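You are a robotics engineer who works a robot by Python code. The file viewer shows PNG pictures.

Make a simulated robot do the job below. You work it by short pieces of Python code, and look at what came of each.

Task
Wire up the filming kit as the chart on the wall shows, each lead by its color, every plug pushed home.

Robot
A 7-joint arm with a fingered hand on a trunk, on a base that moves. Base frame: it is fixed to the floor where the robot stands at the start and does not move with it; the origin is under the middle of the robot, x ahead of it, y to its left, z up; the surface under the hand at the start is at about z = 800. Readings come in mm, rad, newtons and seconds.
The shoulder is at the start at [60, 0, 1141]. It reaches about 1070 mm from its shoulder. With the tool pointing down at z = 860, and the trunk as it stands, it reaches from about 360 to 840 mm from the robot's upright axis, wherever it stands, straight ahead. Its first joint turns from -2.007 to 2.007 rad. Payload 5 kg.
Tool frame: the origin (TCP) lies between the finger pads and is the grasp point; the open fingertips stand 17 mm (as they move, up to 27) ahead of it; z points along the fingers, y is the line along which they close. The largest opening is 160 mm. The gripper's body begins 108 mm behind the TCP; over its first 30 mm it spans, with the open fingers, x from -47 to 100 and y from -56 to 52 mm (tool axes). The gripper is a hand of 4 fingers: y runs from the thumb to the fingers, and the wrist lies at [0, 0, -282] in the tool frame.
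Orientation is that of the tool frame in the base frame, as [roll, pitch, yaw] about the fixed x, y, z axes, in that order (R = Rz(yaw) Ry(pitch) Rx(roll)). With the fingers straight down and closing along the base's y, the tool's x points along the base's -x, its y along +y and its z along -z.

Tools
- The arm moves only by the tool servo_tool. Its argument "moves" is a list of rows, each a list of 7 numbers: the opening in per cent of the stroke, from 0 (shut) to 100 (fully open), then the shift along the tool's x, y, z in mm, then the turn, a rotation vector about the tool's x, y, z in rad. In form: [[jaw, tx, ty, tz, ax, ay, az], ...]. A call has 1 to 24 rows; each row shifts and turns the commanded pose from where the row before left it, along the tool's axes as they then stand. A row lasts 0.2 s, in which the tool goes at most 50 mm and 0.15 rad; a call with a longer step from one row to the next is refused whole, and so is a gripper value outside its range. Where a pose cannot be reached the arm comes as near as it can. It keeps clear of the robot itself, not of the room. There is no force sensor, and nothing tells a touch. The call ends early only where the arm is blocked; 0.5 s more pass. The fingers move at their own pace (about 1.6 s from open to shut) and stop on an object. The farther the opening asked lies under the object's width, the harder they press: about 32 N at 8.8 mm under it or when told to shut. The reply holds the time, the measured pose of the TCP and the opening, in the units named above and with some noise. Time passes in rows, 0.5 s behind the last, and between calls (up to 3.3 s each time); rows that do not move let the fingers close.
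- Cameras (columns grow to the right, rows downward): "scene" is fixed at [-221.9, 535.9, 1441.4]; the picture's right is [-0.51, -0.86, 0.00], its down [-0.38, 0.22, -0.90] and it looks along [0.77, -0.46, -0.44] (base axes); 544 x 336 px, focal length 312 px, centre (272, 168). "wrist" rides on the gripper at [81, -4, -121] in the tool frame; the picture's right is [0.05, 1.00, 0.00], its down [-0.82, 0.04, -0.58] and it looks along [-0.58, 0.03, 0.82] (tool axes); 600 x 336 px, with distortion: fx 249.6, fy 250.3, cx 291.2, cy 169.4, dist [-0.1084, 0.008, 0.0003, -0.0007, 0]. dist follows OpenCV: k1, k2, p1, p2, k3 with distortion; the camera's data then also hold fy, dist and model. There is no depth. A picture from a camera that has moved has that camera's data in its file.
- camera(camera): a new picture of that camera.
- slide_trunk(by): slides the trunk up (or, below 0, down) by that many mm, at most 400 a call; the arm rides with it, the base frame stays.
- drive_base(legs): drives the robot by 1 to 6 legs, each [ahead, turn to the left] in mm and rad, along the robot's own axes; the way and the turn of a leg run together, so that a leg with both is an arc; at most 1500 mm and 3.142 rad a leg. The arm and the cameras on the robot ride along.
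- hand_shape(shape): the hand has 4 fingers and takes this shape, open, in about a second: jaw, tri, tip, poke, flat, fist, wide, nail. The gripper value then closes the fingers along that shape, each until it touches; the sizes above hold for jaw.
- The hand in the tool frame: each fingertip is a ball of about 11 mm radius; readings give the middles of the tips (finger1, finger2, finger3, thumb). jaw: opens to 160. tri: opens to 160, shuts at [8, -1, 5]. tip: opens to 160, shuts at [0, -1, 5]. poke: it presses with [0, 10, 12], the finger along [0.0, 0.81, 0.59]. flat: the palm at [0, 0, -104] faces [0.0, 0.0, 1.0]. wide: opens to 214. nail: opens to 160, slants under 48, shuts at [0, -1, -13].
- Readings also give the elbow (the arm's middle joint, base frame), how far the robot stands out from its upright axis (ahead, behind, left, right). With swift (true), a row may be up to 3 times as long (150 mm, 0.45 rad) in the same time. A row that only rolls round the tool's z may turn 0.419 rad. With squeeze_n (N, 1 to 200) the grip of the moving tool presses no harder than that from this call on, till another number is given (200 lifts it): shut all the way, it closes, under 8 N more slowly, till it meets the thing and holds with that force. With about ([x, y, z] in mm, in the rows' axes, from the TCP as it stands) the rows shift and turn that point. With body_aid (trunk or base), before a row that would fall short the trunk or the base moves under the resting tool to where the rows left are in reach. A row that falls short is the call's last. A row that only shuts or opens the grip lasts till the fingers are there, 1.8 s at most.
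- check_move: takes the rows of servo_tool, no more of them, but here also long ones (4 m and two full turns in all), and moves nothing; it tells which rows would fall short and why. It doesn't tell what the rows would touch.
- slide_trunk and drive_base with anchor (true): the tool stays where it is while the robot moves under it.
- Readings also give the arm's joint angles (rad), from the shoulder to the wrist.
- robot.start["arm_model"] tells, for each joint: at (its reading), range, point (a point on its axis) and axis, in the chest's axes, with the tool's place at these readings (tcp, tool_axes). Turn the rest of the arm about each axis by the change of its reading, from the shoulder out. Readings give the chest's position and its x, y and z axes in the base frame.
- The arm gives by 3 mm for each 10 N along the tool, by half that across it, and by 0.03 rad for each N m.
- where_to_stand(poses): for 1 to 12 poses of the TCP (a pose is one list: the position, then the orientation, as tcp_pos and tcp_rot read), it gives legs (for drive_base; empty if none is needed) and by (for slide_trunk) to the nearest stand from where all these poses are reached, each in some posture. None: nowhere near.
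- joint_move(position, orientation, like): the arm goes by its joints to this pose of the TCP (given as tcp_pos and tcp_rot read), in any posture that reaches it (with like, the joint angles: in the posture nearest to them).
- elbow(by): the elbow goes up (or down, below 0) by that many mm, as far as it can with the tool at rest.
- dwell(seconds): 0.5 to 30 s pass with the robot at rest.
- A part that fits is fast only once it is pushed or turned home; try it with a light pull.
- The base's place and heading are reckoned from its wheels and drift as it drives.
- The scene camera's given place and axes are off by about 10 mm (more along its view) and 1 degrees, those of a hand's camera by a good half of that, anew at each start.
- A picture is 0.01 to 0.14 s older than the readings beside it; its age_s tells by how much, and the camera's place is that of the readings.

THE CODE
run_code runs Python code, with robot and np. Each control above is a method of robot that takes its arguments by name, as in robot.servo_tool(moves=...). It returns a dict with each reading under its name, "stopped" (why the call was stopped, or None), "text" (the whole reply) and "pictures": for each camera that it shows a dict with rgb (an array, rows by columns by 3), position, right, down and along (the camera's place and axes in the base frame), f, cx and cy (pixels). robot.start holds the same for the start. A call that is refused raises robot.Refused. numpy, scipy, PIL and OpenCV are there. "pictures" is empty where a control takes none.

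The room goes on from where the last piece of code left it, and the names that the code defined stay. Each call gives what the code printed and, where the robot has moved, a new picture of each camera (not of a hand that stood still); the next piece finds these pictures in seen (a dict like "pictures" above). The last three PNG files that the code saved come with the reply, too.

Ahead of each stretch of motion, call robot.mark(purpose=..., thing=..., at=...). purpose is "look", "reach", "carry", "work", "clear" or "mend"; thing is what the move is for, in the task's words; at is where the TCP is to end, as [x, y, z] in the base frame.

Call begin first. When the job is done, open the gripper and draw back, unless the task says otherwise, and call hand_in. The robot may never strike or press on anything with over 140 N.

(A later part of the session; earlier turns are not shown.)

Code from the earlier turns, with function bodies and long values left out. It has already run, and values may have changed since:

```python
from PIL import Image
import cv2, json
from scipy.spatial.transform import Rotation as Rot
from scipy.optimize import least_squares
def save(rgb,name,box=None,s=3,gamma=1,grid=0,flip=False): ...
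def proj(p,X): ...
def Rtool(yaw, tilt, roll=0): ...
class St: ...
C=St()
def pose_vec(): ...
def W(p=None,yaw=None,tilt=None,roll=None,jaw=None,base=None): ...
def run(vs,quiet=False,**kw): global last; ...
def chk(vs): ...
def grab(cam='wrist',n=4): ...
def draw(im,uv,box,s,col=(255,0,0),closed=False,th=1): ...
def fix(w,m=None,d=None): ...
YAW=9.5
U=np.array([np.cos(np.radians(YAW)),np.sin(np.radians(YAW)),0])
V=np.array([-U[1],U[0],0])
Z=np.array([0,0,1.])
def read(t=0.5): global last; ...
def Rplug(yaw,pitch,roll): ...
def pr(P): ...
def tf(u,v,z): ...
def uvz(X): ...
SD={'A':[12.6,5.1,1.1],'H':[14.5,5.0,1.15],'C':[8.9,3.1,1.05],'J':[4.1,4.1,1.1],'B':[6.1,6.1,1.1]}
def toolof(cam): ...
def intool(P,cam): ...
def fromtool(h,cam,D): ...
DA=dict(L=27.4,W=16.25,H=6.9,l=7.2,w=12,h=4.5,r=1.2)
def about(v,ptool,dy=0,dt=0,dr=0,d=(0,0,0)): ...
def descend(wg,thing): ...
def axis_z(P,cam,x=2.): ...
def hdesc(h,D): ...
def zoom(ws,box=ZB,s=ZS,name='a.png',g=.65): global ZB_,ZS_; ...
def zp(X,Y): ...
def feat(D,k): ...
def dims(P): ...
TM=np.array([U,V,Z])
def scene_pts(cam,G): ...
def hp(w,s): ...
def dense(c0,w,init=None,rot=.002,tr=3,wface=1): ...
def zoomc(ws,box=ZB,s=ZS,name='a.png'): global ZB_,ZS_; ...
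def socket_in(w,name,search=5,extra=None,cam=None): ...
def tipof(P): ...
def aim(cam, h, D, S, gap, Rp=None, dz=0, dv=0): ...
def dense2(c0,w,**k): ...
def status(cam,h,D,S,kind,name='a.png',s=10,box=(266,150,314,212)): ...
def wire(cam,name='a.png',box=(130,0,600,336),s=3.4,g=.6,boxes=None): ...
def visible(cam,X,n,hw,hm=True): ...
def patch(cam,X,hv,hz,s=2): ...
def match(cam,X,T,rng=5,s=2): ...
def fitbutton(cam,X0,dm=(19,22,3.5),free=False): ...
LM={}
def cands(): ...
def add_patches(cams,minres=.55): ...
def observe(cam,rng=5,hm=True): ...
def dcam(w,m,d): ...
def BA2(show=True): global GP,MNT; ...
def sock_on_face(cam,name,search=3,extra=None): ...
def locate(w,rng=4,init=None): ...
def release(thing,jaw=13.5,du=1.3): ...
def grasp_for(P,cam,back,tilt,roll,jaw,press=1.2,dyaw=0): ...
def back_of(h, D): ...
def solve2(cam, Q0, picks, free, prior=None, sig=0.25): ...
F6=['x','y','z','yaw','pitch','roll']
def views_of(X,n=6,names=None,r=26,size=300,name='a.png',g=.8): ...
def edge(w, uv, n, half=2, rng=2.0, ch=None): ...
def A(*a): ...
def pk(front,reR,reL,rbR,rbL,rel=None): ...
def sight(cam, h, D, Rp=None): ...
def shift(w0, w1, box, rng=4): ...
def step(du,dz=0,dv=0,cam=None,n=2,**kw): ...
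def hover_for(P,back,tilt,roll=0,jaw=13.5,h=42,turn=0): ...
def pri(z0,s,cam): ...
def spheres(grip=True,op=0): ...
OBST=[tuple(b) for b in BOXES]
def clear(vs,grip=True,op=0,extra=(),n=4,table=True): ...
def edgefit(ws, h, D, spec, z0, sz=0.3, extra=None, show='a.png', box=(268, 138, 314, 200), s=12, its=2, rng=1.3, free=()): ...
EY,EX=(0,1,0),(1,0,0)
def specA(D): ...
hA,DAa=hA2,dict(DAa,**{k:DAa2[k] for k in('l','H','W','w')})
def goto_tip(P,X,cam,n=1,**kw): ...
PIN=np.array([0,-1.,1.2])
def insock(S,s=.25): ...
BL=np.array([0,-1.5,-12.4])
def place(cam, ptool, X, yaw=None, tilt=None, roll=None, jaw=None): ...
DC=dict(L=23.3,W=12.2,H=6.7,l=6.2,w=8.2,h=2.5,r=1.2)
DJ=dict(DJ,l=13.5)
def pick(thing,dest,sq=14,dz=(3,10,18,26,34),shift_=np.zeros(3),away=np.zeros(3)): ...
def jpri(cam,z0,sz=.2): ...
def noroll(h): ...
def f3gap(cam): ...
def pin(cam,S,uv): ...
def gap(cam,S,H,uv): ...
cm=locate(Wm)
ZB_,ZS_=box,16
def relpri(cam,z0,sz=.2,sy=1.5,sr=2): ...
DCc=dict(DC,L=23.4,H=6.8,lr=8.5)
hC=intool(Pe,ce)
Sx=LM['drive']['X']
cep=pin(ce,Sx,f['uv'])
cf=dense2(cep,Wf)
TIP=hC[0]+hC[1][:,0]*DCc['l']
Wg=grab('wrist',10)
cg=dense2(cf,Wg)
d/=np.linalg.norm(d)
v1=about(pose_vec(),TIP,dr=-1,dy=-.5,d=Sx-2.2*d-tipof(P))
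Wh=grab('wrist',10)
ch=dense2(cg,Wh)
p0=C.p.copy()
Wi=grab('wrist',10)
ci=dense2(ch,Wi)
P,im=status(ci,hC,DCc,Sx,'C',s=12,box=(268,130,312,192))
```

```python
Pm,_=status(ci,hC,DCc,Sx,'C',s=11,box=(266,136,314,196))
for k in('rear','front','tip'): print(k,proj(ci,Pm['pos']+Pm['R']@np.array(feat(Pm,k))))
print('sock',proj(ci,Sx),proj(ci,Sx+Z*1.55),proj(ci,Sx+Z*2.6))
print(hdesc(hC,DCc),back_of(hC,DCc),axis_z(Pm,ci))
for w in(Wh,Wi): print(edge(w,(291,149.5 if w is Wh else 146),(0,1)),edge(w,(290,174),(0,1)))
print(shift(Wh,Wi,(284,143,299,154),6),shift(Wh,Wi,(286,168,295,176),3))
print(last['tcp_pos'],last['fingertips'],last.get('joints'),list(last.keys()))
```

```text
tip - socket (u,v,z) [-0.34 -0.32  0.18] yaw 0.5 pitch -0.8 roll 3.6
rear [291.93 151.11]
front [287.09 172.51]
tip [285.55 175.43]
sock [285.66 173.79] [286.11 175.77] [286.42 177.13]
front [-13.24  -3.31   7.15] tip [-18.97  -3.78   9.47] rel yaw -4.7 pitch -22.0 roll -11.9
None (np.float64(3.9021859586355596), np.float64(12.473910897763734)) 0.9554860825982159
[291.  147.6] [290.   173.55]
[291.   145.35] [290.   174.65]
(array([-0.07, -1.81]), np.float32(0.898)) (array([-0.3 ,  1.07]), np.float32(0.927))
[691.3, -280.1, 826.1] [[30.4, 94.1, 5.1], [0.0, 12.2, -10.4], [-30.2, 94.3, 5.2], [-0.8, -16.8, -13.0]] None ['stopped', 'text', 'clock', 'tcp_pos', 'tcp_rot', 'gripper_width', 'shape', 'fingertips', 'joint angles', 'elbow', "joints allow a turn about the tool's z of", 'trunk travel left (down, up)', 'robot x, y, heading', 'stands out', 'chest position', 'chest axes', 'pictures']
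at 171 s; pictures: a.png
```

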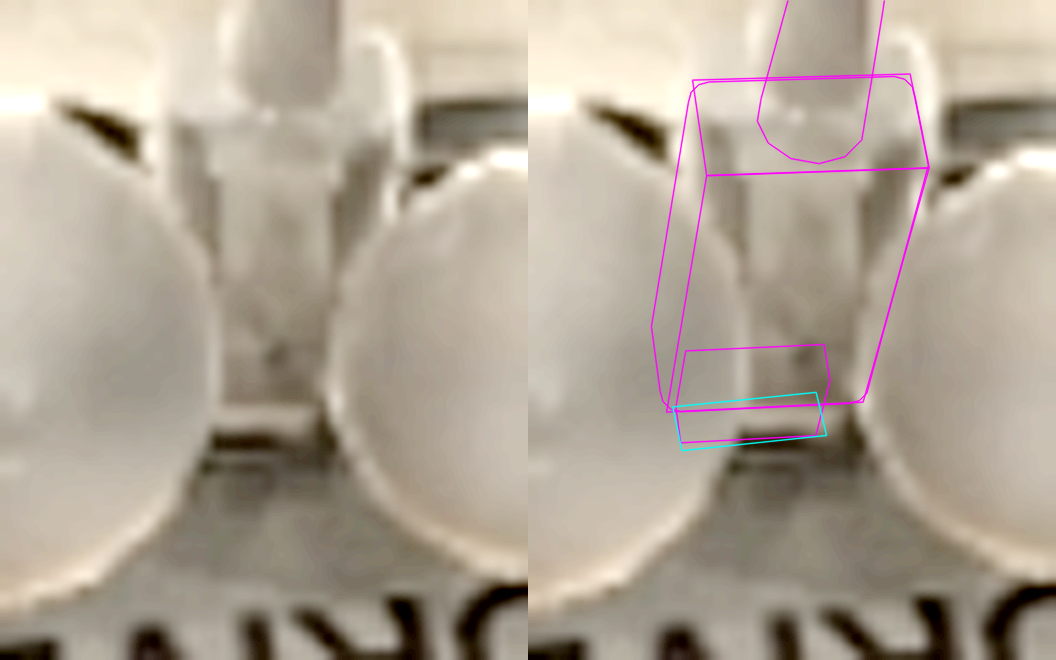

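```python
robot.mark(purpose='work',thing='grey lead, USB-C plug into DRIVE data',at=list((C.p+U*10+Z*2).round()))
Wj,cj=step(4.0,dz=2.0,cam=ci)
zoom([Wi,Wj],box=(266,136,314,200),s=11)
print(shift(Wi,Wj,(284,141,299,152),6),shift(Wi,Wj,(286,168,295,176),3))
print('sock',proj(cj,Sx),proj(cj,Sx+Z*1.55),proj(cj,Sx+Z*3.4), f3gap(cj))
```

```text
moved [ 3.59 -0.62  1.66] dev [-0.41 -0.62 -0.34] drot [-0.42  0.42 -1.43] q 0.44 w 3.1 [[29.4, 95.3, 5.4], [0.0, 12.2, -10.4], [-30.2, 94.3, 5.2], [-0.8, -16.8, -13.0]]
(array([-0.72, -2.45]), np.float32(0.934)) (array([-1.89, -1.02]), np.float32(0.4))
sock [286.79 168.64] [287.25 170.62] [287.8  173.01] (array([ 660.2, -299.8,  857. ]), np.float64(-15.3))
at 172 s; pictures: scene, wrist, a.png
```

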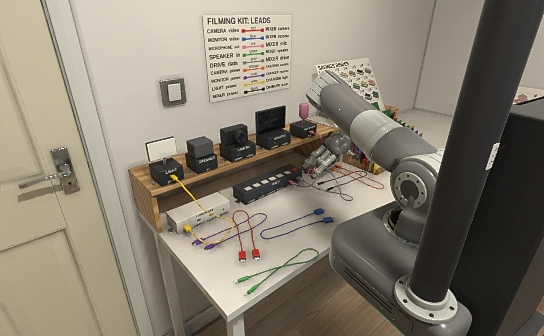

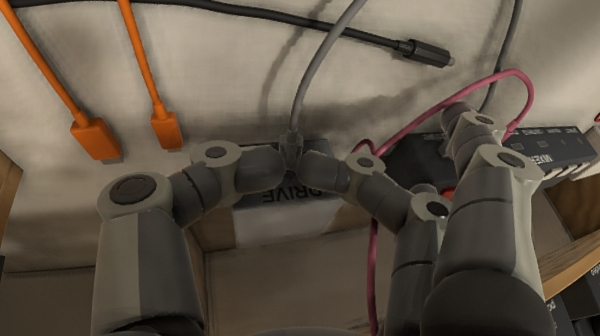

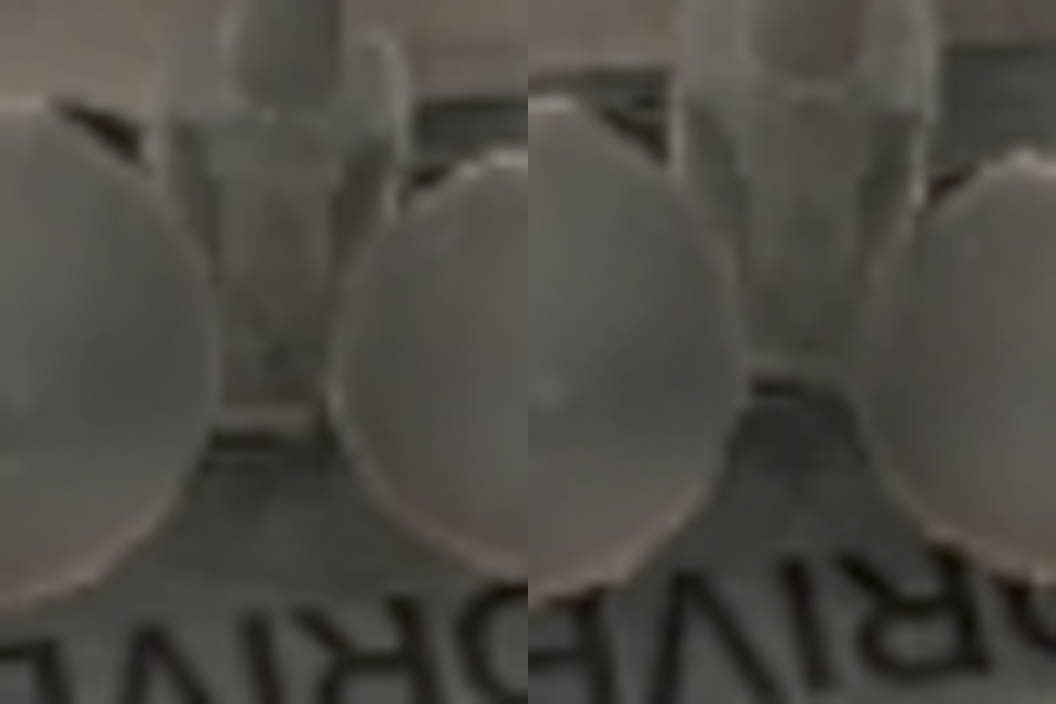

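```python
Wj=grab('wrist',12);cj['rgb']=Wj['rgb']
def enh(ws,box,s,name='a.png',lo=.5,hi=99):
    global ZB_,ZS_;ZB_,ZS_=box,s;o=[]
    for w in ws:
        im=save(w['rgb'],None,box,s,1).astype(float);g=np.log(im+10);a,b=np.percentile(g,[lo,hi]);o.append(np.clip((g-a)/(b-a)*255,0,255).astype(np.uint8))
    Image.fromarray(np.hstack(o)).save(name)
enh([Wh,Wi,Wj],(270,132,310,186),12)
for w in(Wh,Wi,Wj): print(np.round(w['rgb'][164:182,287:292].mean((1,2)),0))
for c in(ch,ci,cj): print(proj(c,Sx+Z*1.55),proj(c,Sx+Z*2.6),proj(c,Sx+Z*1.55-U*6.2),proj(c,Sx+Z*3.4-U*6.2),proj(c,Sx+Z*3.4-U*3),proj(c,Sx+Z*3.4-U*29.6),proj(c,Sx+Z*3.4-U*26.4))
```

```text
[35. 34. 34. 32. 30. 30. 29. 30. 34. 38. 15. 15. 20. 16. 17. 21. 23. 26.]
[32. 32. 32. 32. 28. 28. 28. 27. 28. 39. 36. 20. 12. 21. 18. 20. 21. 23.]
[30. 29. 29. 29. 35. 35. 22. 13. 19. 17. 16. 16. 16. 17. 18. 21. 22. 23.]
[287.33 174.88] [287.65 176.22] [288.55 169.83] [289.12 172.22] [288.47 174.85] [294.61 150.05] [293.78 153.43]
[286.11 175.77] [286.42 177.13] [287.29 170.66] [287.85 173.1 ] [287.23 175.76] [293.18 150.63] [292.37 154.06]
[287.25 170.62] [287.56 171.98] [288.46 165.28] [289.04 167.71] [288.39 170.49] [294.54 144.17] [293.7  147.77]
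at 172 s; pictures: a.png
```

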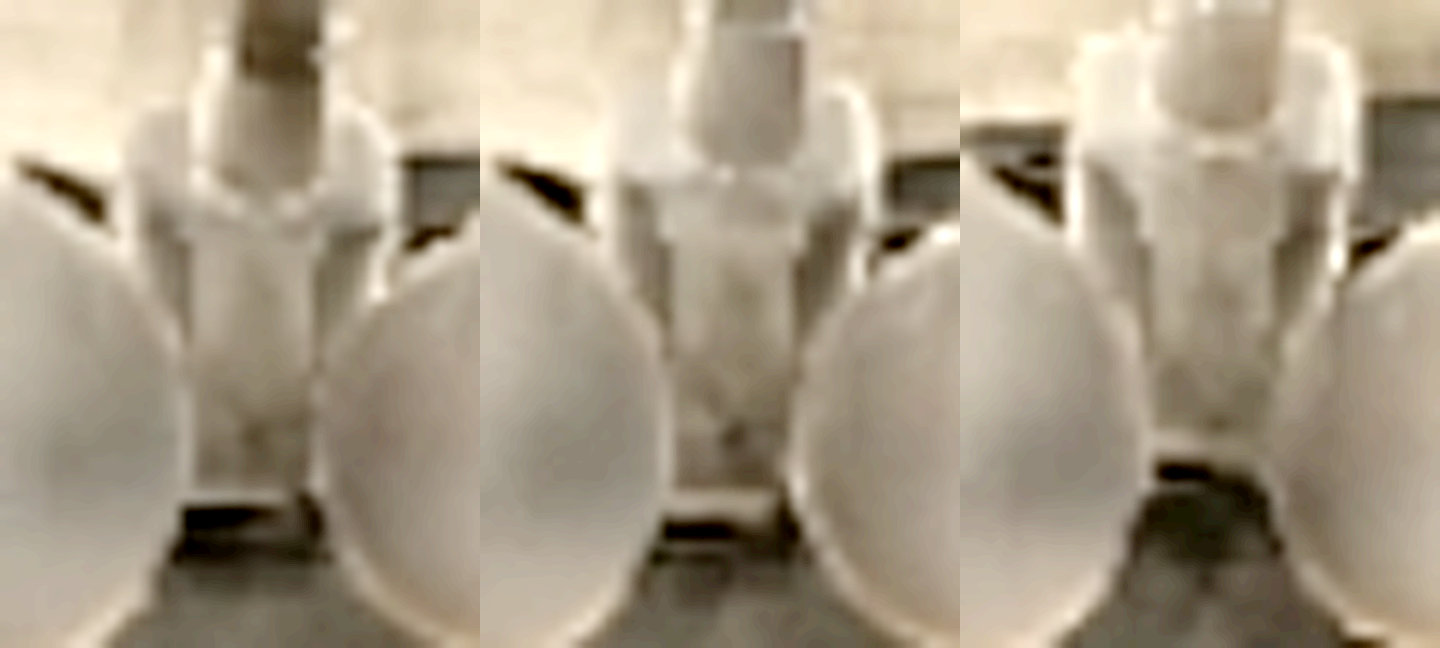

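```python
L=[(k,v) for k,v in globals().items() if isinstance(v,dict) and 'rgb' in v and 'position' in v and 'rd' in v and 'cmd' in v]
L=[(v['rd'].get('clock',0),k,np.round(uvz(v['cmd'][:3]),1).tolist(),np.round(v['cmd'][3:],1).tolist(),'dev' in v or 'd' in v) for k,v in L]
for l in sorted(L)[-34:]: print(l)
```

```text
(153.8, 'ckp', [612.2, -212.5, 821.7], [-344.6, 8.8, 1.1, 7.0], True)
(155.5, 'Wl', [614.0, -211.3, 818.1], [-344.6, 8.8, 1.1, 0.0], False)
(155.5, 'cl', [614.0, -211.3, 818.1], [-344.6, 8.8, 1.1, 0.0], True)
(157.5, 'Wn', [628.5, -207.7, 821.1], [-344.6, 8.8, 1.1, 0.0], False)
(157.5, 'cn', [628.5, -207.7, 821.1], [-344.6, 8.8, 1.1, 0.0], True)
(158.2, 'Wo', [631.0, -207.7, 821.1], [-344.6, 8.8, 1.1, 0.0], False)
(158.2, 'c2', [631.0, -207.7, 821.1], [-344.6, 8.8, 1.1, 0.0], True)
(158.2, 'co', [631.0, -207.7, 821.1], [-344.6, 8.8, 1.1, 0.0], True)
(159.1, 'S8', [621.7, -208.7, 821.1], [-344.6, 8.8, 1.1, 0.0], False)
(159.1, 'Wp', [621.7, -208.7, 821.1], [-344.6, 8.8, 1.1, 0.0], False)
(159.1, 'cp', [621.7, -208.7, 821.1], [-344.6, 8.8, 1.1, 0.0], True)
(162.6, 'Wm', [607.6, -378.0, 841.9], [-353.5, 24.0, 5.0, 14.0], False)
(162.6, 'cm', [607.6, -378.0, 841.9], [-353.5, 24.0, 5.0, 14.0], True)
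(163.9, 'Wa', [609.8, -379.1, 802.8], [-352.5, 24.0, 4.5, 14.0], False)
(163.9, 'ca', [609.8, -379.1, 802.8], [-352.5, 24.0, 4.5, 14.0], True)
(163.9, 'ca2', [609.8, -379.1, 802.8], [-352.5, 24.0, 4.5, 14.0], True)
(165.2, 'Wb', [609.8, -379.1, 802.8], [-352.5, 24.0, 4.5, 0.0], False)
(167.0, 'We', [608.8, -390.1, 832.8], [-349.5, 24.0, 1.5, 0.0], False)
(167.0, 'ce', [608.8, -390.1, 832.8], [-349.5, 24.0, 1.5, 0.0], True)
(167.0, 'cep', [608.8, -390.1, 832.8], [-349.5, 24.0, 1.5, 0.0], True)
(167.0, 'w8', [608.8, -390.1, 832.8], [-349.5, 24.0, 1.5, 0.0], False)
(168.8, 'Wf', [630.6, -390.6, 826.8], [-346.2, 22.9, 11.0, 0.0], False)
(168.8, 'cf', [630.6, -390.6, 826.8], [-346.2, 22.9, 11.0, 0.0], True)
(168.8, 'cf_', [630.6, -390.6, 826.8], [-346.2, 22.9, 11.0, 0.0], True)
(169.7, 'Wg', [630.1, -390.5, 828.2], [-344.7, 22.9, 15.0, 0.0], False)
(169.7, 'cg', [630.1, -390.5, 828.2], [-344.7, 22.9, 15.0, 0.0], True)
(170.3, 'Wh', [632.9, -391.1, 827.2], [-345.2, 22.9, 14.0, 0.0], False)
(170.3, 'ch', [632.9, -391.1, 827.2], [-345.2, 22.9, 14.0, 0.0], True)
(171.1, 'Wi', [635.6, -389.7, 825.3], [-345.2, 22.9, 14.0, 0.0], False)
(171.1, 'ci', [635.6, -389.7, 825.3], [-345.2, 22.9, 14.0, 0.0], True)
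(172.1, 'Wj', [639.6, -389.7, 827.3], [-345.2, 22.9, 14.0, 0.0], False)
(172.1, 'c', [639.6, -389.7, 827.3], [-345.2, 22.9, 14.0, 0.0], True)
(172.1, 'cj', [639.6, -389.7, 827.3], [-345.2, 22.9, 14.0, 0.0], True)
(172.1, 'w', [639.6, -389.7, 827.3], [-345.2, 22.9, 14.0, 0.0], False)
at 172 s; pictures: none, as the robot has not moved
```

```python
def rect(cam,S,hw=12,zr=(-10,20),s=11,du=0,lo=None,hi=None):
    vs=np.arange(hw,-hw,-1/s);zs=np.arange(zr[1],zr[0],-1/s);X=S+U*du+vs[None,:,None]*V+zs[:,None,None]*Z
    uv=proj(cam,X.reshape(-1,3)).reshape(len(zs),len(vs),2).astype(np.float32);im=cv2.remap(cam['rgb'].astype(np.float32),uv[...,0],uv[...,1],cv2.INTER_CUBIC)
    g=np.log(np.maximum(im,0)+10);a,b=np.percentile(g,[.5,97]) if lo is None else np.log([lo+10,hi+10]);im=np.clip((g-a)/(b-a)*255,0,255).astype(np.uint8).copy()
    for z in range(-8,20,2):
        y=int((zr[1]-z)*s);cv2.line(im,(0,y),(6 if z else 16,y),(0,255,255),1)
    x=int(hw*s);cv2.line(im,(x,0),(x,10),(0,255,255),1);cv2.line(im,(x,len(zs)-10),(x,len(zs)),(0,255,255),1)
    return im
ims=[rect(c,Sx,lo=8,hi=60) for c in(cm,cep,cf,cg,ch,ci,cj)];ims.append(ims[0]*0)
Image.fromarray(np.vstack([np.hstack(ims[:4]),np.hstack(ims[4:])])).save('a.png')
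```

```text
at 172 s; pictures: a.png
```

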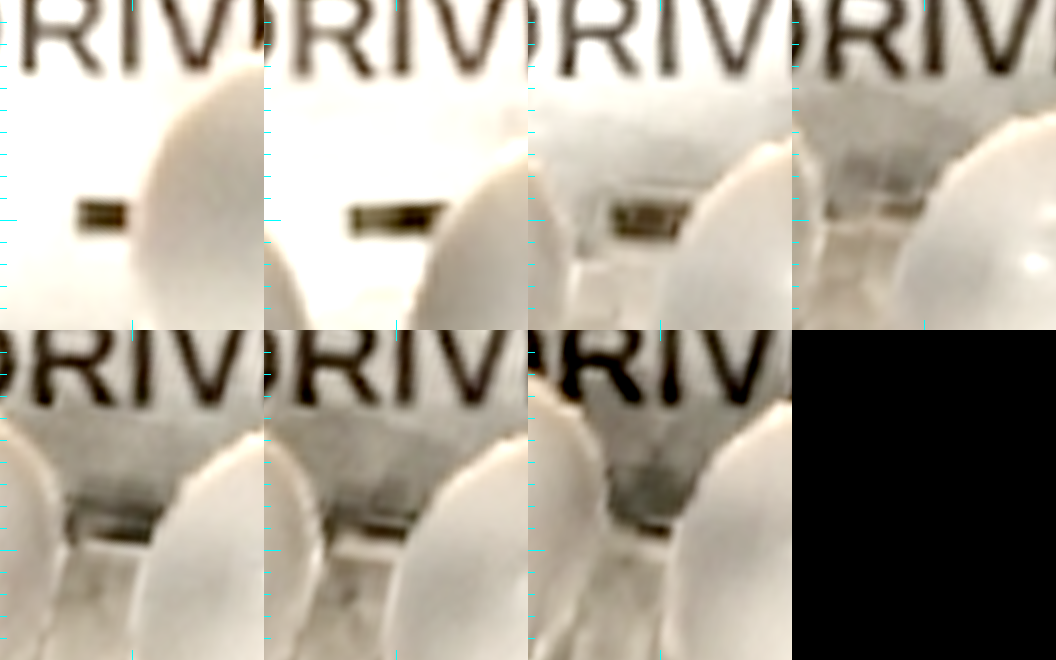

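```python
ims=[]
for c,lo,hi in((cep,8,120),(cf,8,80),(cg,8,50),(ch,8,45),(ci,8,45),(cj,8,45)):
    im=rect(c,Sx,hw=9,zr=(-6,6),s=26,lo=lo,hi=hi)
    p=np.array([[4.45,1.75],[-4.45,1.75],[-4.45,-1.35],[4.45,-1.35]])
    for q in p: cv2.circle(im,(int((9-q[0])*26),int((6-q[1])*26)),2,(255,0,0),-1)
    ims.append(im)
Image.fromarray(np.vstack([np.hstack(ims[:3]),np.hstack(ims[3:])])).save('a.png')
enh([Wh,Wi,Wj],(268,132,312,162),11,'b.png')
```

```text
at 172 s; pictures: a.png, b.png
```

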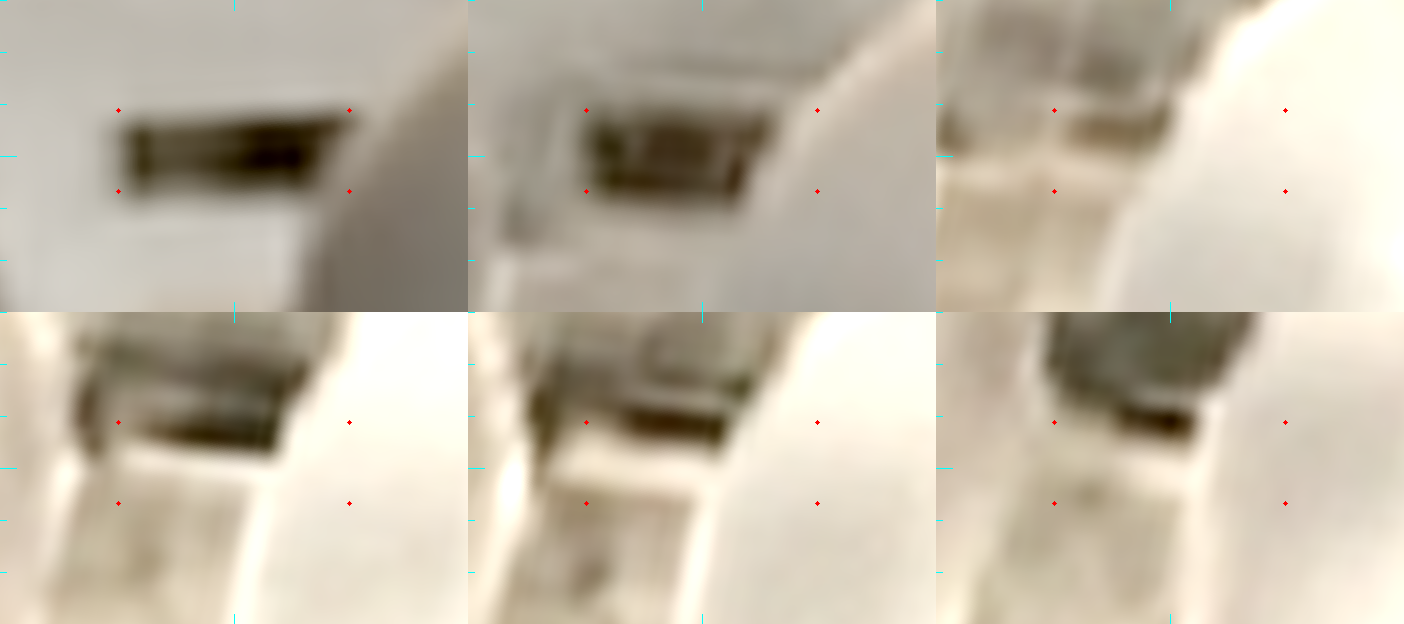

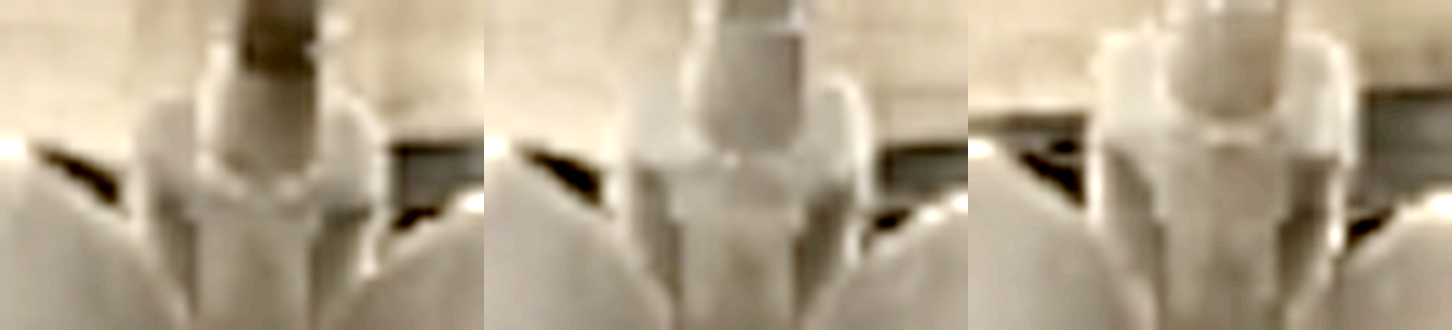

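```python
for w,c,r0,r1 in((Wh,ch,150.6,150.7),(Wi,ci,146.5,147),(Wj,cj,144.8,146)):
    a=edge(w,(282 if w is not Wj else 281,r0),(0,1),1,1.3);b=edge(w,(298.5,r1),(0,1),1,1.3);X=Sx+Z*3.4-U*29.6
    sl=np.degrees(np.arctan2(*(b-a)[::-1]));o=[]
    for r in(0,5,10,15):
        e=Rplug(YAW,0,r)[:,1];d=proj(c,X+e*5)-proj(c,X-e*5);o.append(round(np.degrees(np.arctan2(d[1],d[0])),1))
    print(a,b,'slope %.1f'%sl,'model for roll 0,5,10,15:',o)
enh([Wj],(272,128,308,178),20,'a.png')
pk=[('reR',zp(0,0),(1,1))]
print(toolof(cj)[0],uvz(toolof(cj)[0]))
for dr in(0,-4,-8):
  for dy in(0,5,8,12):
    v=about(pose_vec(),np.array([-15.5,-3.6,8]),dy=dy,dr=dr);X=uvz(v[:3]+Rtool(*v[3:6])@[-30.2,94.3,5.2]);X1=uvz(v[:3]+Rtool(*v[3:6])@[30,95,5.2])
    d=np.linalg.norm([max(655.7-X[0],0),max(-287-X[1],0),max(X[2]-848.5,0)]);d3=np.linalg.norm([max(655.7-X[0]-3,0),max(-287-X[1],0),max(X[2]-848.5,0)]);print(dr,dy,np.round(X,1),'dist %.1f  after 3mm %.1f'%(d,d3),'f1',np.round(X1,1))
```

```text
[282.  151.5] [298.5 150.4] slope -3.8 model for roll 0,5,10,15: [np.float64(-4.7), np.float64(-0.6), np.float64(3.4), np.float64(7.4)]
[282.  146.4] [298.5  148.05] slope 5.7 model for roll 0,5,10,15: [np.float64(-4.7), np.float64(-0.6), np.float64(3.4), np.float64(7.4)]
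[281.   144.55] [298.5  145.55] slope 3.3 model for roll 0,5,10,15: [np.float64(-4.4), np.float64(-0.3), np.float64(3.6), np.float64(7.5)]
[ 693.65 -281.34  828.04] [ 637.7  -391.96  828.04]
0 0 [ 661.  -297.5  856.9] dist 13.4  after 3mm 13.4 f1 [ 605.2 -296.3  834.4]
0 5 [ 652.8 -297.5  856.9] dist 13.8  after 3mm 13.5 f1 [ 597.1 -301.2  834.4]
0 8 [ 648.  -297.9  856.9] dist 15.8  after 3mm 14.5 f1 [ 592.5 -304.5  834.4]
0 12 [ 641.5 -298.8  856.9] dist 20.3  after 3mm 18.3 f1 [ 586.6 -309.2  834.4]
-4 0 [ 660.8 -295.5  850.3] dist 8.7  after 3mm 8.7 f1 [ 605.2 -295.9  827.4]
-4 5 [ 652.5 -295.6  850.3] dist 9.3  after 3mm 8.8 f1 [ 597.1 -300.8  827.4]
-4 8 [ 647.5 -295.9  850.3] dist 12.3  after 3mm 10.5 f1 [ 592.4 -304.1  827.4]
-4 12 [ 640.9 -296.9  850.3] dist 17.9  after 3mm 15.5 f1 [ 586.5 -308.8  827.4]
-8 0 [ 660.7 -294.   843.6] dist 7.0  after 3mm 7.0 f1 [ 605.2 -296.   820.4]
-8 5 [ 652.2 -294.1  843.6] dist 7.9  after 3mm 7.1 f1 [ 597.1 -300.9  820.4]
-8 8 [ 647.1 -294.5  843.6] dist 11.4  after 3mm 9.3 f1 [ 592.4 -304.2  820.4]
-8 12 [ 640.4 -295.4  843.6] dist 17.4  after 3mm 14.9 f1 [ 586.5 -308.9  820.4]
at 172 s; pictures: a.png
```

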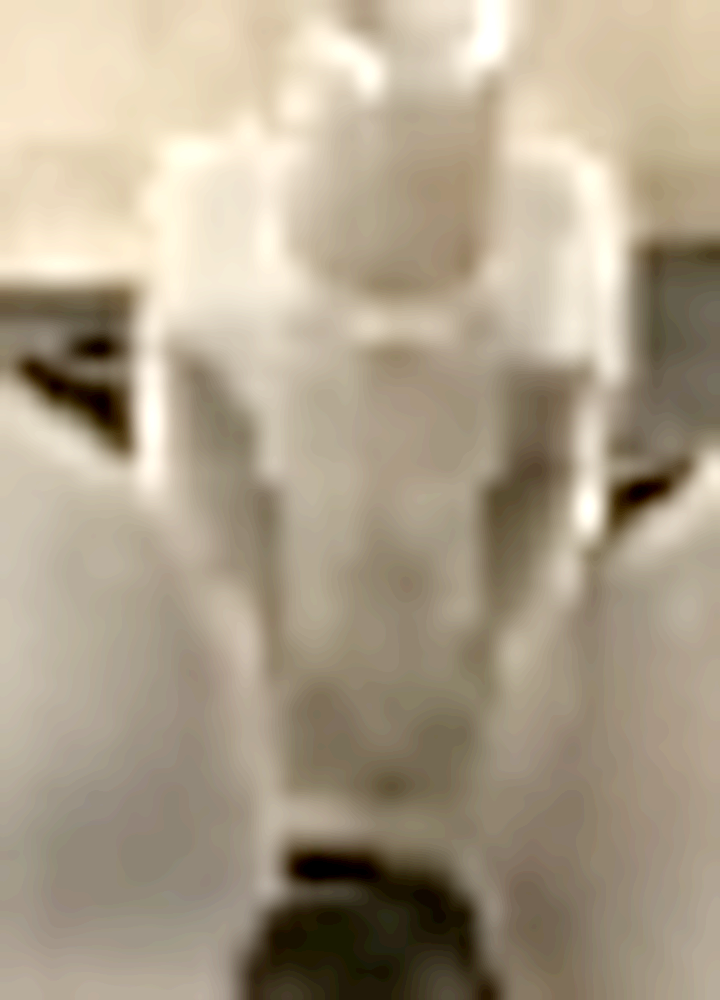

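```python
def linefit(cam,Q0,items,prior,free=F6,sig=.3):
    # items: (point on plug (callable or tuple), direction on plug, observed uv): distance of uv from the projected line
    P={k:v for k,v in Q0.items() if np.isscalar(v)}
    def res(x):
        Q=dict(P);Q.update(zip(free,x));Q['pos'],Q['R']=pr(Q);r=[]
        for p,t,uv in items:
            X=Q['pos']+Q['R']@np.array(p,float);a=proj(cam,X);b=proj(cam,X+Q['R']@np.array(t,float))-a;b/=np.linalg.norm(b);d=np.array(uv)-a;r.append((d[0]*b[1]-d[1]*b[0])/sig)
        return np.r_[r,prior(Q)]
    s=least_squares(res,[P[k] for k in free]);P.update(zip(free,s.x));P['pos'],P['R']=pr(P);P['sd']=dict(zip(free,np.round(np.sqrt(np.diag(np.linalg.pinv(s.jac.T@s.jac))),2).tolist()));P['res']=np.round(s.fun,1);return P
L_,W_,H_=23.4,12.2,6.8
eR=[edge(Wj,(302.8,141),(1,0),1.5,1.2),edge(Wj,(302.8,145),(1,0),1.5,1.2),edge(Wj,(301.6,154),(1,0),1,1.0)];eL=[edge(Wj,(278.5,146),(1,0),1.5,1.2),edge(Wj,(278.5,149),(1,0),1,1.2)];print(eR,eL)
it=[((-L_+.3,-4.5,H_/2-.2),EY,(281,144.55)),((-L_+.3,4.5,H_/2-.2),EY,(298.5,145.55)),((-.3,0,H_/2-.3),EY,(290,167.7)),((6.2,0,1.25),EY,(289,169.7)),((-L_+.3,4,-H_/2+.3),EY,(299,134.6)),
    ((-L_+.6,W_/2,0),(0,0,1),eR[0]),((-L_+.6,W_/2,2),(0,0,1),eR[1]),((-15,W_/2-.2,H_/2-.6),EX,eR[2]),((-L_+.6,-W_/2,2),(0,0,1),(278.5,144)),((-19,-W_/2+.2,H_/2-.6),EX,eL[1])]
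def pr1(Q):
    hh=intool(Q,cj);y=Rot.from_matrix(np.diag([-1.,1,-1])@hh[1]).as_euler('ZYX',degrees=True)[0];return [(uvz(tipof(Q)-Sx)[0]-.2)/.3,(y+2)/4]
Pj=linefit(cj,fromtool(hC,cj,DCc),it,pr1);print(Pj['res'],Pj['sd']);hC2=intool(Pj,cj);hdesc(hC2,DCc);print(back_of(hC2,DCc),axis_z(Pj,cj))
_=status(cj,hC2,DCc,Sx,'C',s=14,box=(268,128,310,182))
```

```text
[array([302.7, 141. ]), array([302.75, 145.  ]), array([301.55, 154.  ])] [array([278.3, 146. ]), array([278.35, 149.  ])]
[ 0.1 -2.6 -2.1  1.2  4.3  3.5  3.3  3.  -3.6 -5.9 -2.5  1.2] {'x': 0.28, 'y': 0.51, 'z': 0.24, 'yaw': 1.23, 'pitch': 0.53, 'roll': 1.69}
front [-9.19 -1.13  7.72] tip [-14.9   -0.86  10.12] rel yaw 2.7 pitch -22.8 roll -0.8
(np.float64(7.252254654533367), np.float64(14.596648113282628)) 3.019042958920253
tip - socket (u,v,z) [-0.54  2.09  0.45] yaw 7.1 pitch 0.2 roll 11.9
Traceback (most recent call last):
  File "code26", line 23, in layers
    nose=[(np.r_[rect(0,w,h),rect(l,w,h)],'f',0)];body=[(np.r_[rect(-L+r,Wd-2*r,H-2*r),rect(-r,Wd-2*r,H-2*r)],'f',r)]
                 ~~~~^^^^^^^
  File "code172", line 3, in rect
    uv=proj(cam,X.reshape(-1,3)).reshape(len(zs),len(vs),2).astype(np.float32);im=cv2.remap(cam['rgb'].astype(np.float32),uv[...,0],uv[...,1],cv2.INTER_CUBIC)
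       ~~~~^^^^^^^^^^^^^^^^^^^^^
  File "code3", line 20, in proj
    K,d=Kd(p); c=(np.array(X,float)-p['position'])@camR(p)
        ~~^^^
  File "code3", line 5, in Kd
    K=np.array([[p['f'],0,p['cx']],[0,p.get('fy',p['f']),p['cy']],[0,0,1.]])
                 ~^^^^^
TypeError: 'int' object is not subscriptable
at 172 s; pictures: none, as the robot has not moved
```

```python
import linecache
rectify=rect
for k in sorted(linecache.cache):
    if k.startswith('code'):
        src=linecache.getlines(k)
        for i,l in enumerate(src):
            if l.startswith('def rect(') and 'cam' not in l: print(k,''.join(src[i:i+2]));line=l
exec(line)
_=status(cj,hC2,DCc,Sx,'C',s=14,box=(268,128,310,182))
```

```text
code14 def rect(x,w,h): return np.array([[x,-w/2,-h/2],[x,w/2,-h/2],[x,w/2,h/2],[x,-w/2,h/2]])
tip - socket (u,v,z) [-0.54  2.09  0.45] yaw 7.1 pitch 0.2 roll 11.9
at 172 s; pictures: a.png
```

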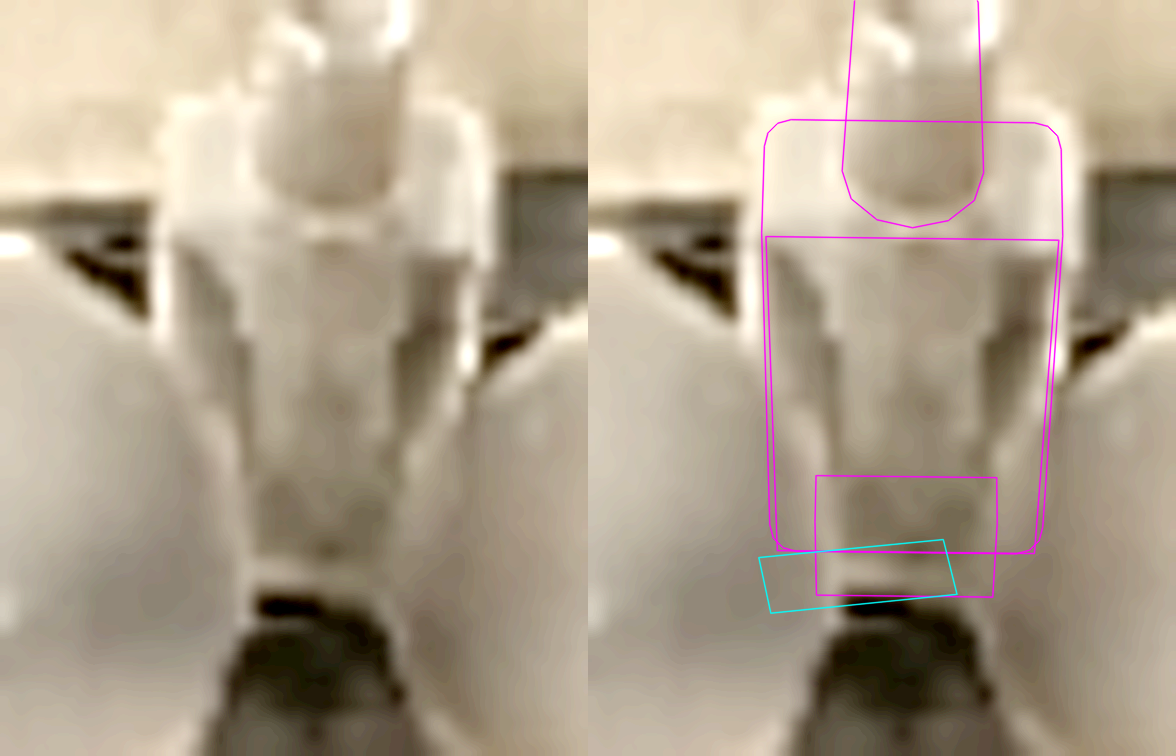

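```python
for n,c in(('cep',cep),('cf',cf),('cg',cg),('ch',ch),('ci',ci),('cj',cj)):
    pt,Rt=toolof(c);dR=Rot.from_matrix(Rt@Rtool(*c['cmd'][3:6]).T).as_rotvec(degrees=True)
    print(n,f3gap(c)[0],c['rd']['fingertips'][2],'off',np.round(uvz(pt-c['cmd'][:3]),1),'rot',np.round(TM@dR,2),'rep',np.round(uvz(np.array(c['rd']['tcp_pos'])-c['cmd'][:3]),1))
print(last['joint angles'],last["joints allow a turn about the tool's z of"])
ims=[]
for c in(cep,cf,cj):
    box=(370,90,500,220);s=4;im=save(c['rgb'],None,box,s,.55)
    for pts in([(655.9,-287,800.5),(655.9,-287,848.5),(735,-287,848.5),(735,-287,800.5),(655.9,-287,800.5),(655.9,-200,800.5)],[(655.9,-287,848.5),(655.9,-200,848.5)]):
        draw(im,proj(c,np.array([tf(*p) for p in pts])),box,s,(0,255,255))
    pt,Rt=toolof(c);X=pt+Rt@np.array(c['rd']['fingertips'][2]);d=X-c['position'];d/=np.linalg.norm(d);e1=np.cross(d,Z);e1/=np.linalg.norm(e1);e2=np.cross(d,e1);a=np.linspace(0,6.3,30)[:,None]
    draw(im,proj(c,X+11*(np.cos(a)*e1+np.sin(a)*e2)),box,s,(255,0,255));ims.append(im)
Image.fromarray(np.hstack(ims)).save('a.png')
TIP=hC2[0]+hC2[1][:,0]*6.2
v1=about(pose_vec(),TIP,dy=-11.3,dr=-8,d=-U*3)
chk([v1])
```

```text
cep [ 635.2 -294.1  843.9] [-29.8, 96.9, 4.6] off [-0.8 -1.1  0.3] rot [ 0.14 -0.08  0.08] rep [-1.3 -1.1 -0.5]
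cf [ 648.  -297.6  852. ] [-29.6, 95.9, 4.0] off [-3.3 -2.  -0.5] rot [-0.11  0.16  0.76] rep [-3.1 -1.5 -1.8]
cg [ 650.5 -301.2  858.9] [-29.6, 92.3, 4.6] off [-0.3 -0.4  0. ] rot [-0.1   0.26 -0.31] rep [ 0.2  0.9 -0.1]
ch [ 654.5 -301.3  857.2] [-30.1, 93.7, 5.0] off [-0.4 -1.6  0.7] rot [-0.08  0.41 -0.33] rep [ 0.3 -2.4 -0. ]
ci [ 656.5 -299.2  855.4] [-30.2, 94.3, 5.2] off [-1.5 -1.7  1.1] rot [-0.22  0.45 -0.45] rep [-0.  -0.7  0.8]
cj [ 660.2 -299.8  857. ] [-30.2, 94.3, 5.2] off [-1.9 -2.3  0.7] rot [-0.24  0.47 -0.53] rep [-0.9 -1.   0.4]
[0.042, 1.264, -0.99, 1.337, 1.061, 1.581, 2.71] [0.349, -6.283]
every row is in reach
fingertips at the last pose, as now bent (base frame): [[660.0, -181.0, 822.0], [687.0, -266.0, 839.0], [716.0, -180.0, 845.0], [688.0, -294.0, 838.0]]
at 172 s; pictures: scene, wrist, a.png
```

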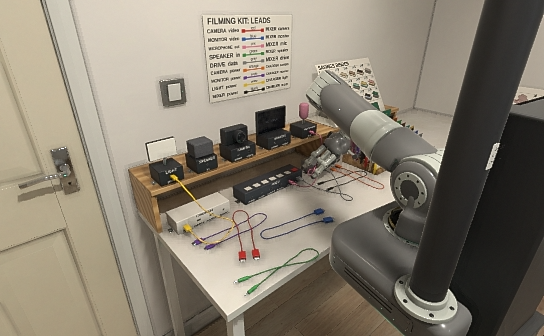

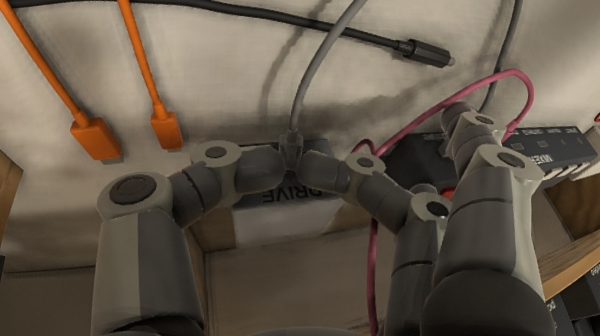

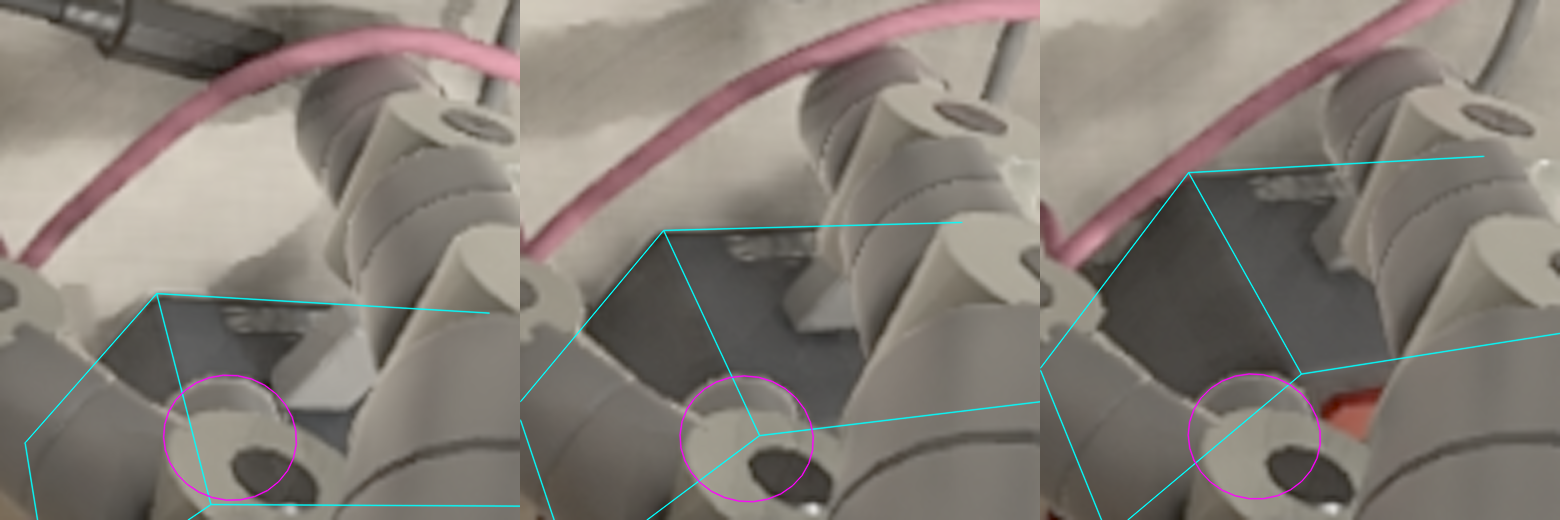

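```python
OBST[9]=(300,850,-1200,322,780,801)
vt=aim(cj,hC2,DCc,Sx,3.6,Rplug(YAW-5,0,4.7),dz=.3,dv=.2);print(np.round(vt,1),vt[3]+360-YAW)
def tipw(v,t): return v[:3]+Rtool(*v[3:6])@t
v0=pose_vec();d=tipw(vt,TIP)-tipw(v0,TIP);dy,dt,dr=vt[3:6]-v0[3:6]
vs=[about(v0,TIP,dy*.1,0,0,d*.8),about(v0,TIP,dy*.55,dt*.3,0,d),about(v0,TIP,dy*.95,dt*.7,dr*.35,d),vt]
for v in vs: print(np.round(uvz(tipw(v,np.array([-30.2,94.3,5.2]))+(toolof(cj)[0]-v0[:3])),1))
robot.mark(purpose='mend',thing='grey lead, USB-C plug into DRIVE data',at=list(vt[:3].round()))
r=run(vs);Wk=grab('wrist',10);ck=dense2(cj,Wk);print(ck['dev'],ck['drot'],ck['q'],f3gap(ck),r['fingertips'],r['joint angles'])
_=status(ck,hC2,DCc,Sx,'C',s=14,box=(268,128,310,186))
Image.fromarray(np.hstack([rectify(c,Sx,lo=8,hi=60,s=16) for c in(cep,cj,ck)])).save('b.png')
```

```text
[ 691.8 -276.7  827.1 -357.4   23.     6.9    0. ] -6.8823439101027475
[ 658.6 -301.1  857.5]
[ 666.6 -302.4  857.4]
[ 674.3 -302.6  853.5]
[ 675.5 -300.8  846. ]
t 173.4 tcp [692.1, -277.2, 831.8] err [ 0.26 -0.53  4.7 ] roterr(mrad) [ 28. -13.  -5.] w 1.1 stop None
[2.33 1.36 2.2 ] [ 8.06  0.53 -8.7 ] 1.0503336191177368 (array([ 678.5, -294.6,  852.5]), np.float64(-33.6)) [[29.4, 95.3, 5.4], [0.2, 11.1, -10.7], [-30.1, 99.8, 1.7], [0.9, -17.0, -11.4]] [-0.122, 1.248, -1.082, 1.548, 1.276, 1.401, 2.847]
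tip - socket (u,v,z) [-1.71  2.3   2.72] yaw -5.6 pitch -0.1 roll 5.3
at 173 s; pictures: scene, wrist, a.png, b.png
```

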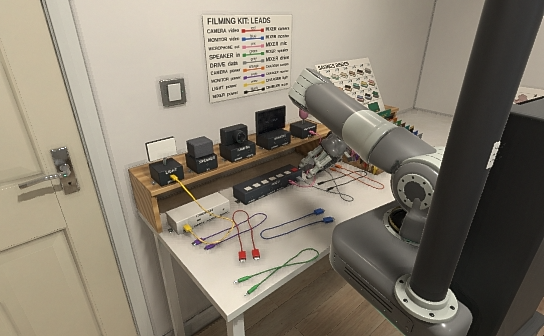

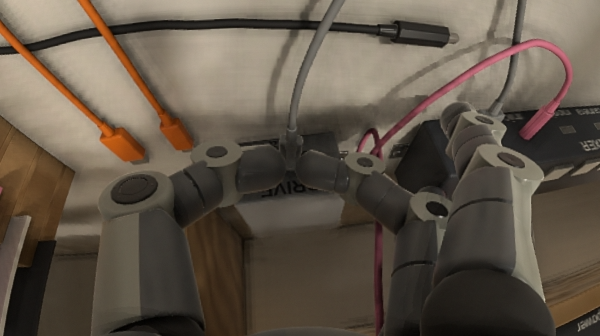

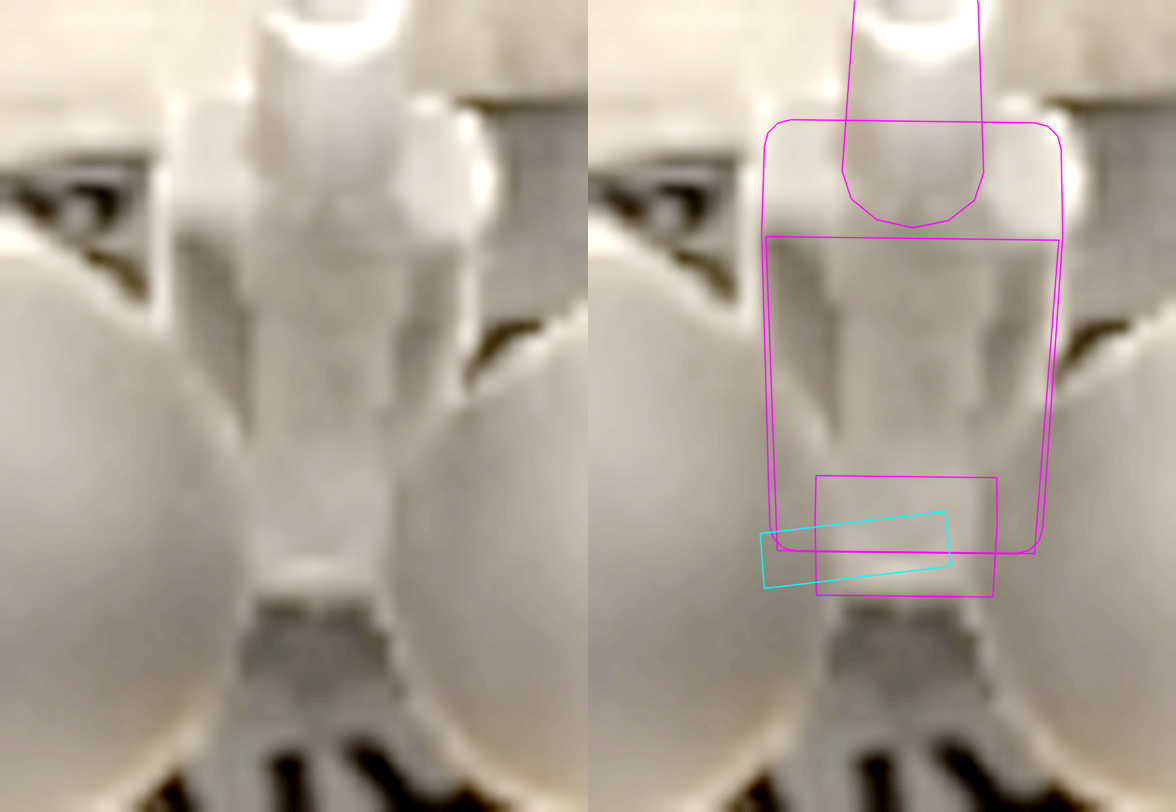

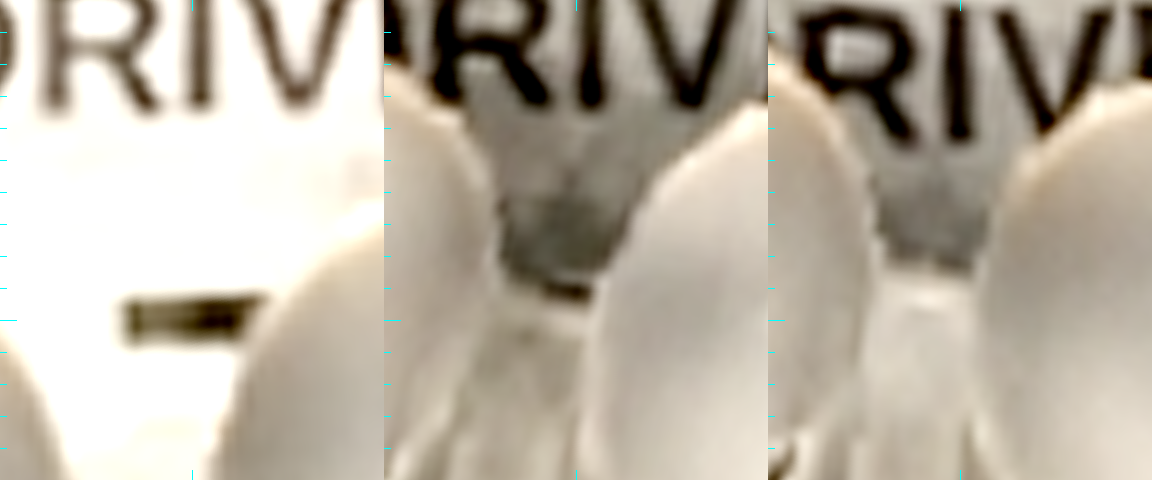

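```python
c0=fix(Wk);ck=dense(cj,Wk,c0,rot=.006);print(ck['q'],ck['dev'],ck['drot'])
ck2=dense(cep,Wk,ck,rot=.006);print(ck2['q'],ck2['dev'],ck2['drot'])
for c in(ck,ck2):
    pt,Rt=toolof(c);dR=Rot.from_matrix(Rt@Rtool(*c['cmd'][3:6]).T).as_rotvec(degrees=True);print(f3gap(c)[0],'off',np.round(uvz(pt-c['cmd'][:3]),1),'rot',np.round(TM@dR,2))
_=status(ck,hC2,DCc,Sx,'C',None)
Image.fromarray(np.hstack([rectify(c,Sx,lo=8,hi=60,s=16) for c in(cep,ck,ck2)])).save('b.png')
ims=[]
for c in(ck,):
    box=(380,110,490,240);s=7;im=save(c['rgb'],None,box,s,.55)
    for pts in([(655.9,-287,800.5),(655.9,-287,848.5),(735,-287,848.5),(735,-287,800.5),(655.9,-287,800.5),(655.9,-200,800.5)],[(655.9,-287,848.5),(655.9,-200,848.5)]):
        draw(im,proj(c,np.array([tf(*p) for p in pts])),box,s,(0,255,255))
    ims.append(im)
Image.fromarray(np.hstack(ims)).save('a.png')
```

```text
0.9961913824081421 [-1.78  0.54  1.23] [-3.64  1.32 -6.12]
1.0565741062164307 [-0.11 -0.12  0.39] [ 2.04 -2.82  0.24]
[ 676.  -295.1  857.1] off [-1.1 -0.9  5.2] rot [ 1.28 -0.94 -0.55]
[ 675.8 -295.3  857.8] off [-1.2 -1.   5.6] rot [ 1.39 -1.1  -0.53]
tip - socket (u,v,z) [-2.66  1.98  5.2 ] yaw -5.0 pitch 1.3 roll 6.3
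at 173 s; pictures: b.png, a.png
```

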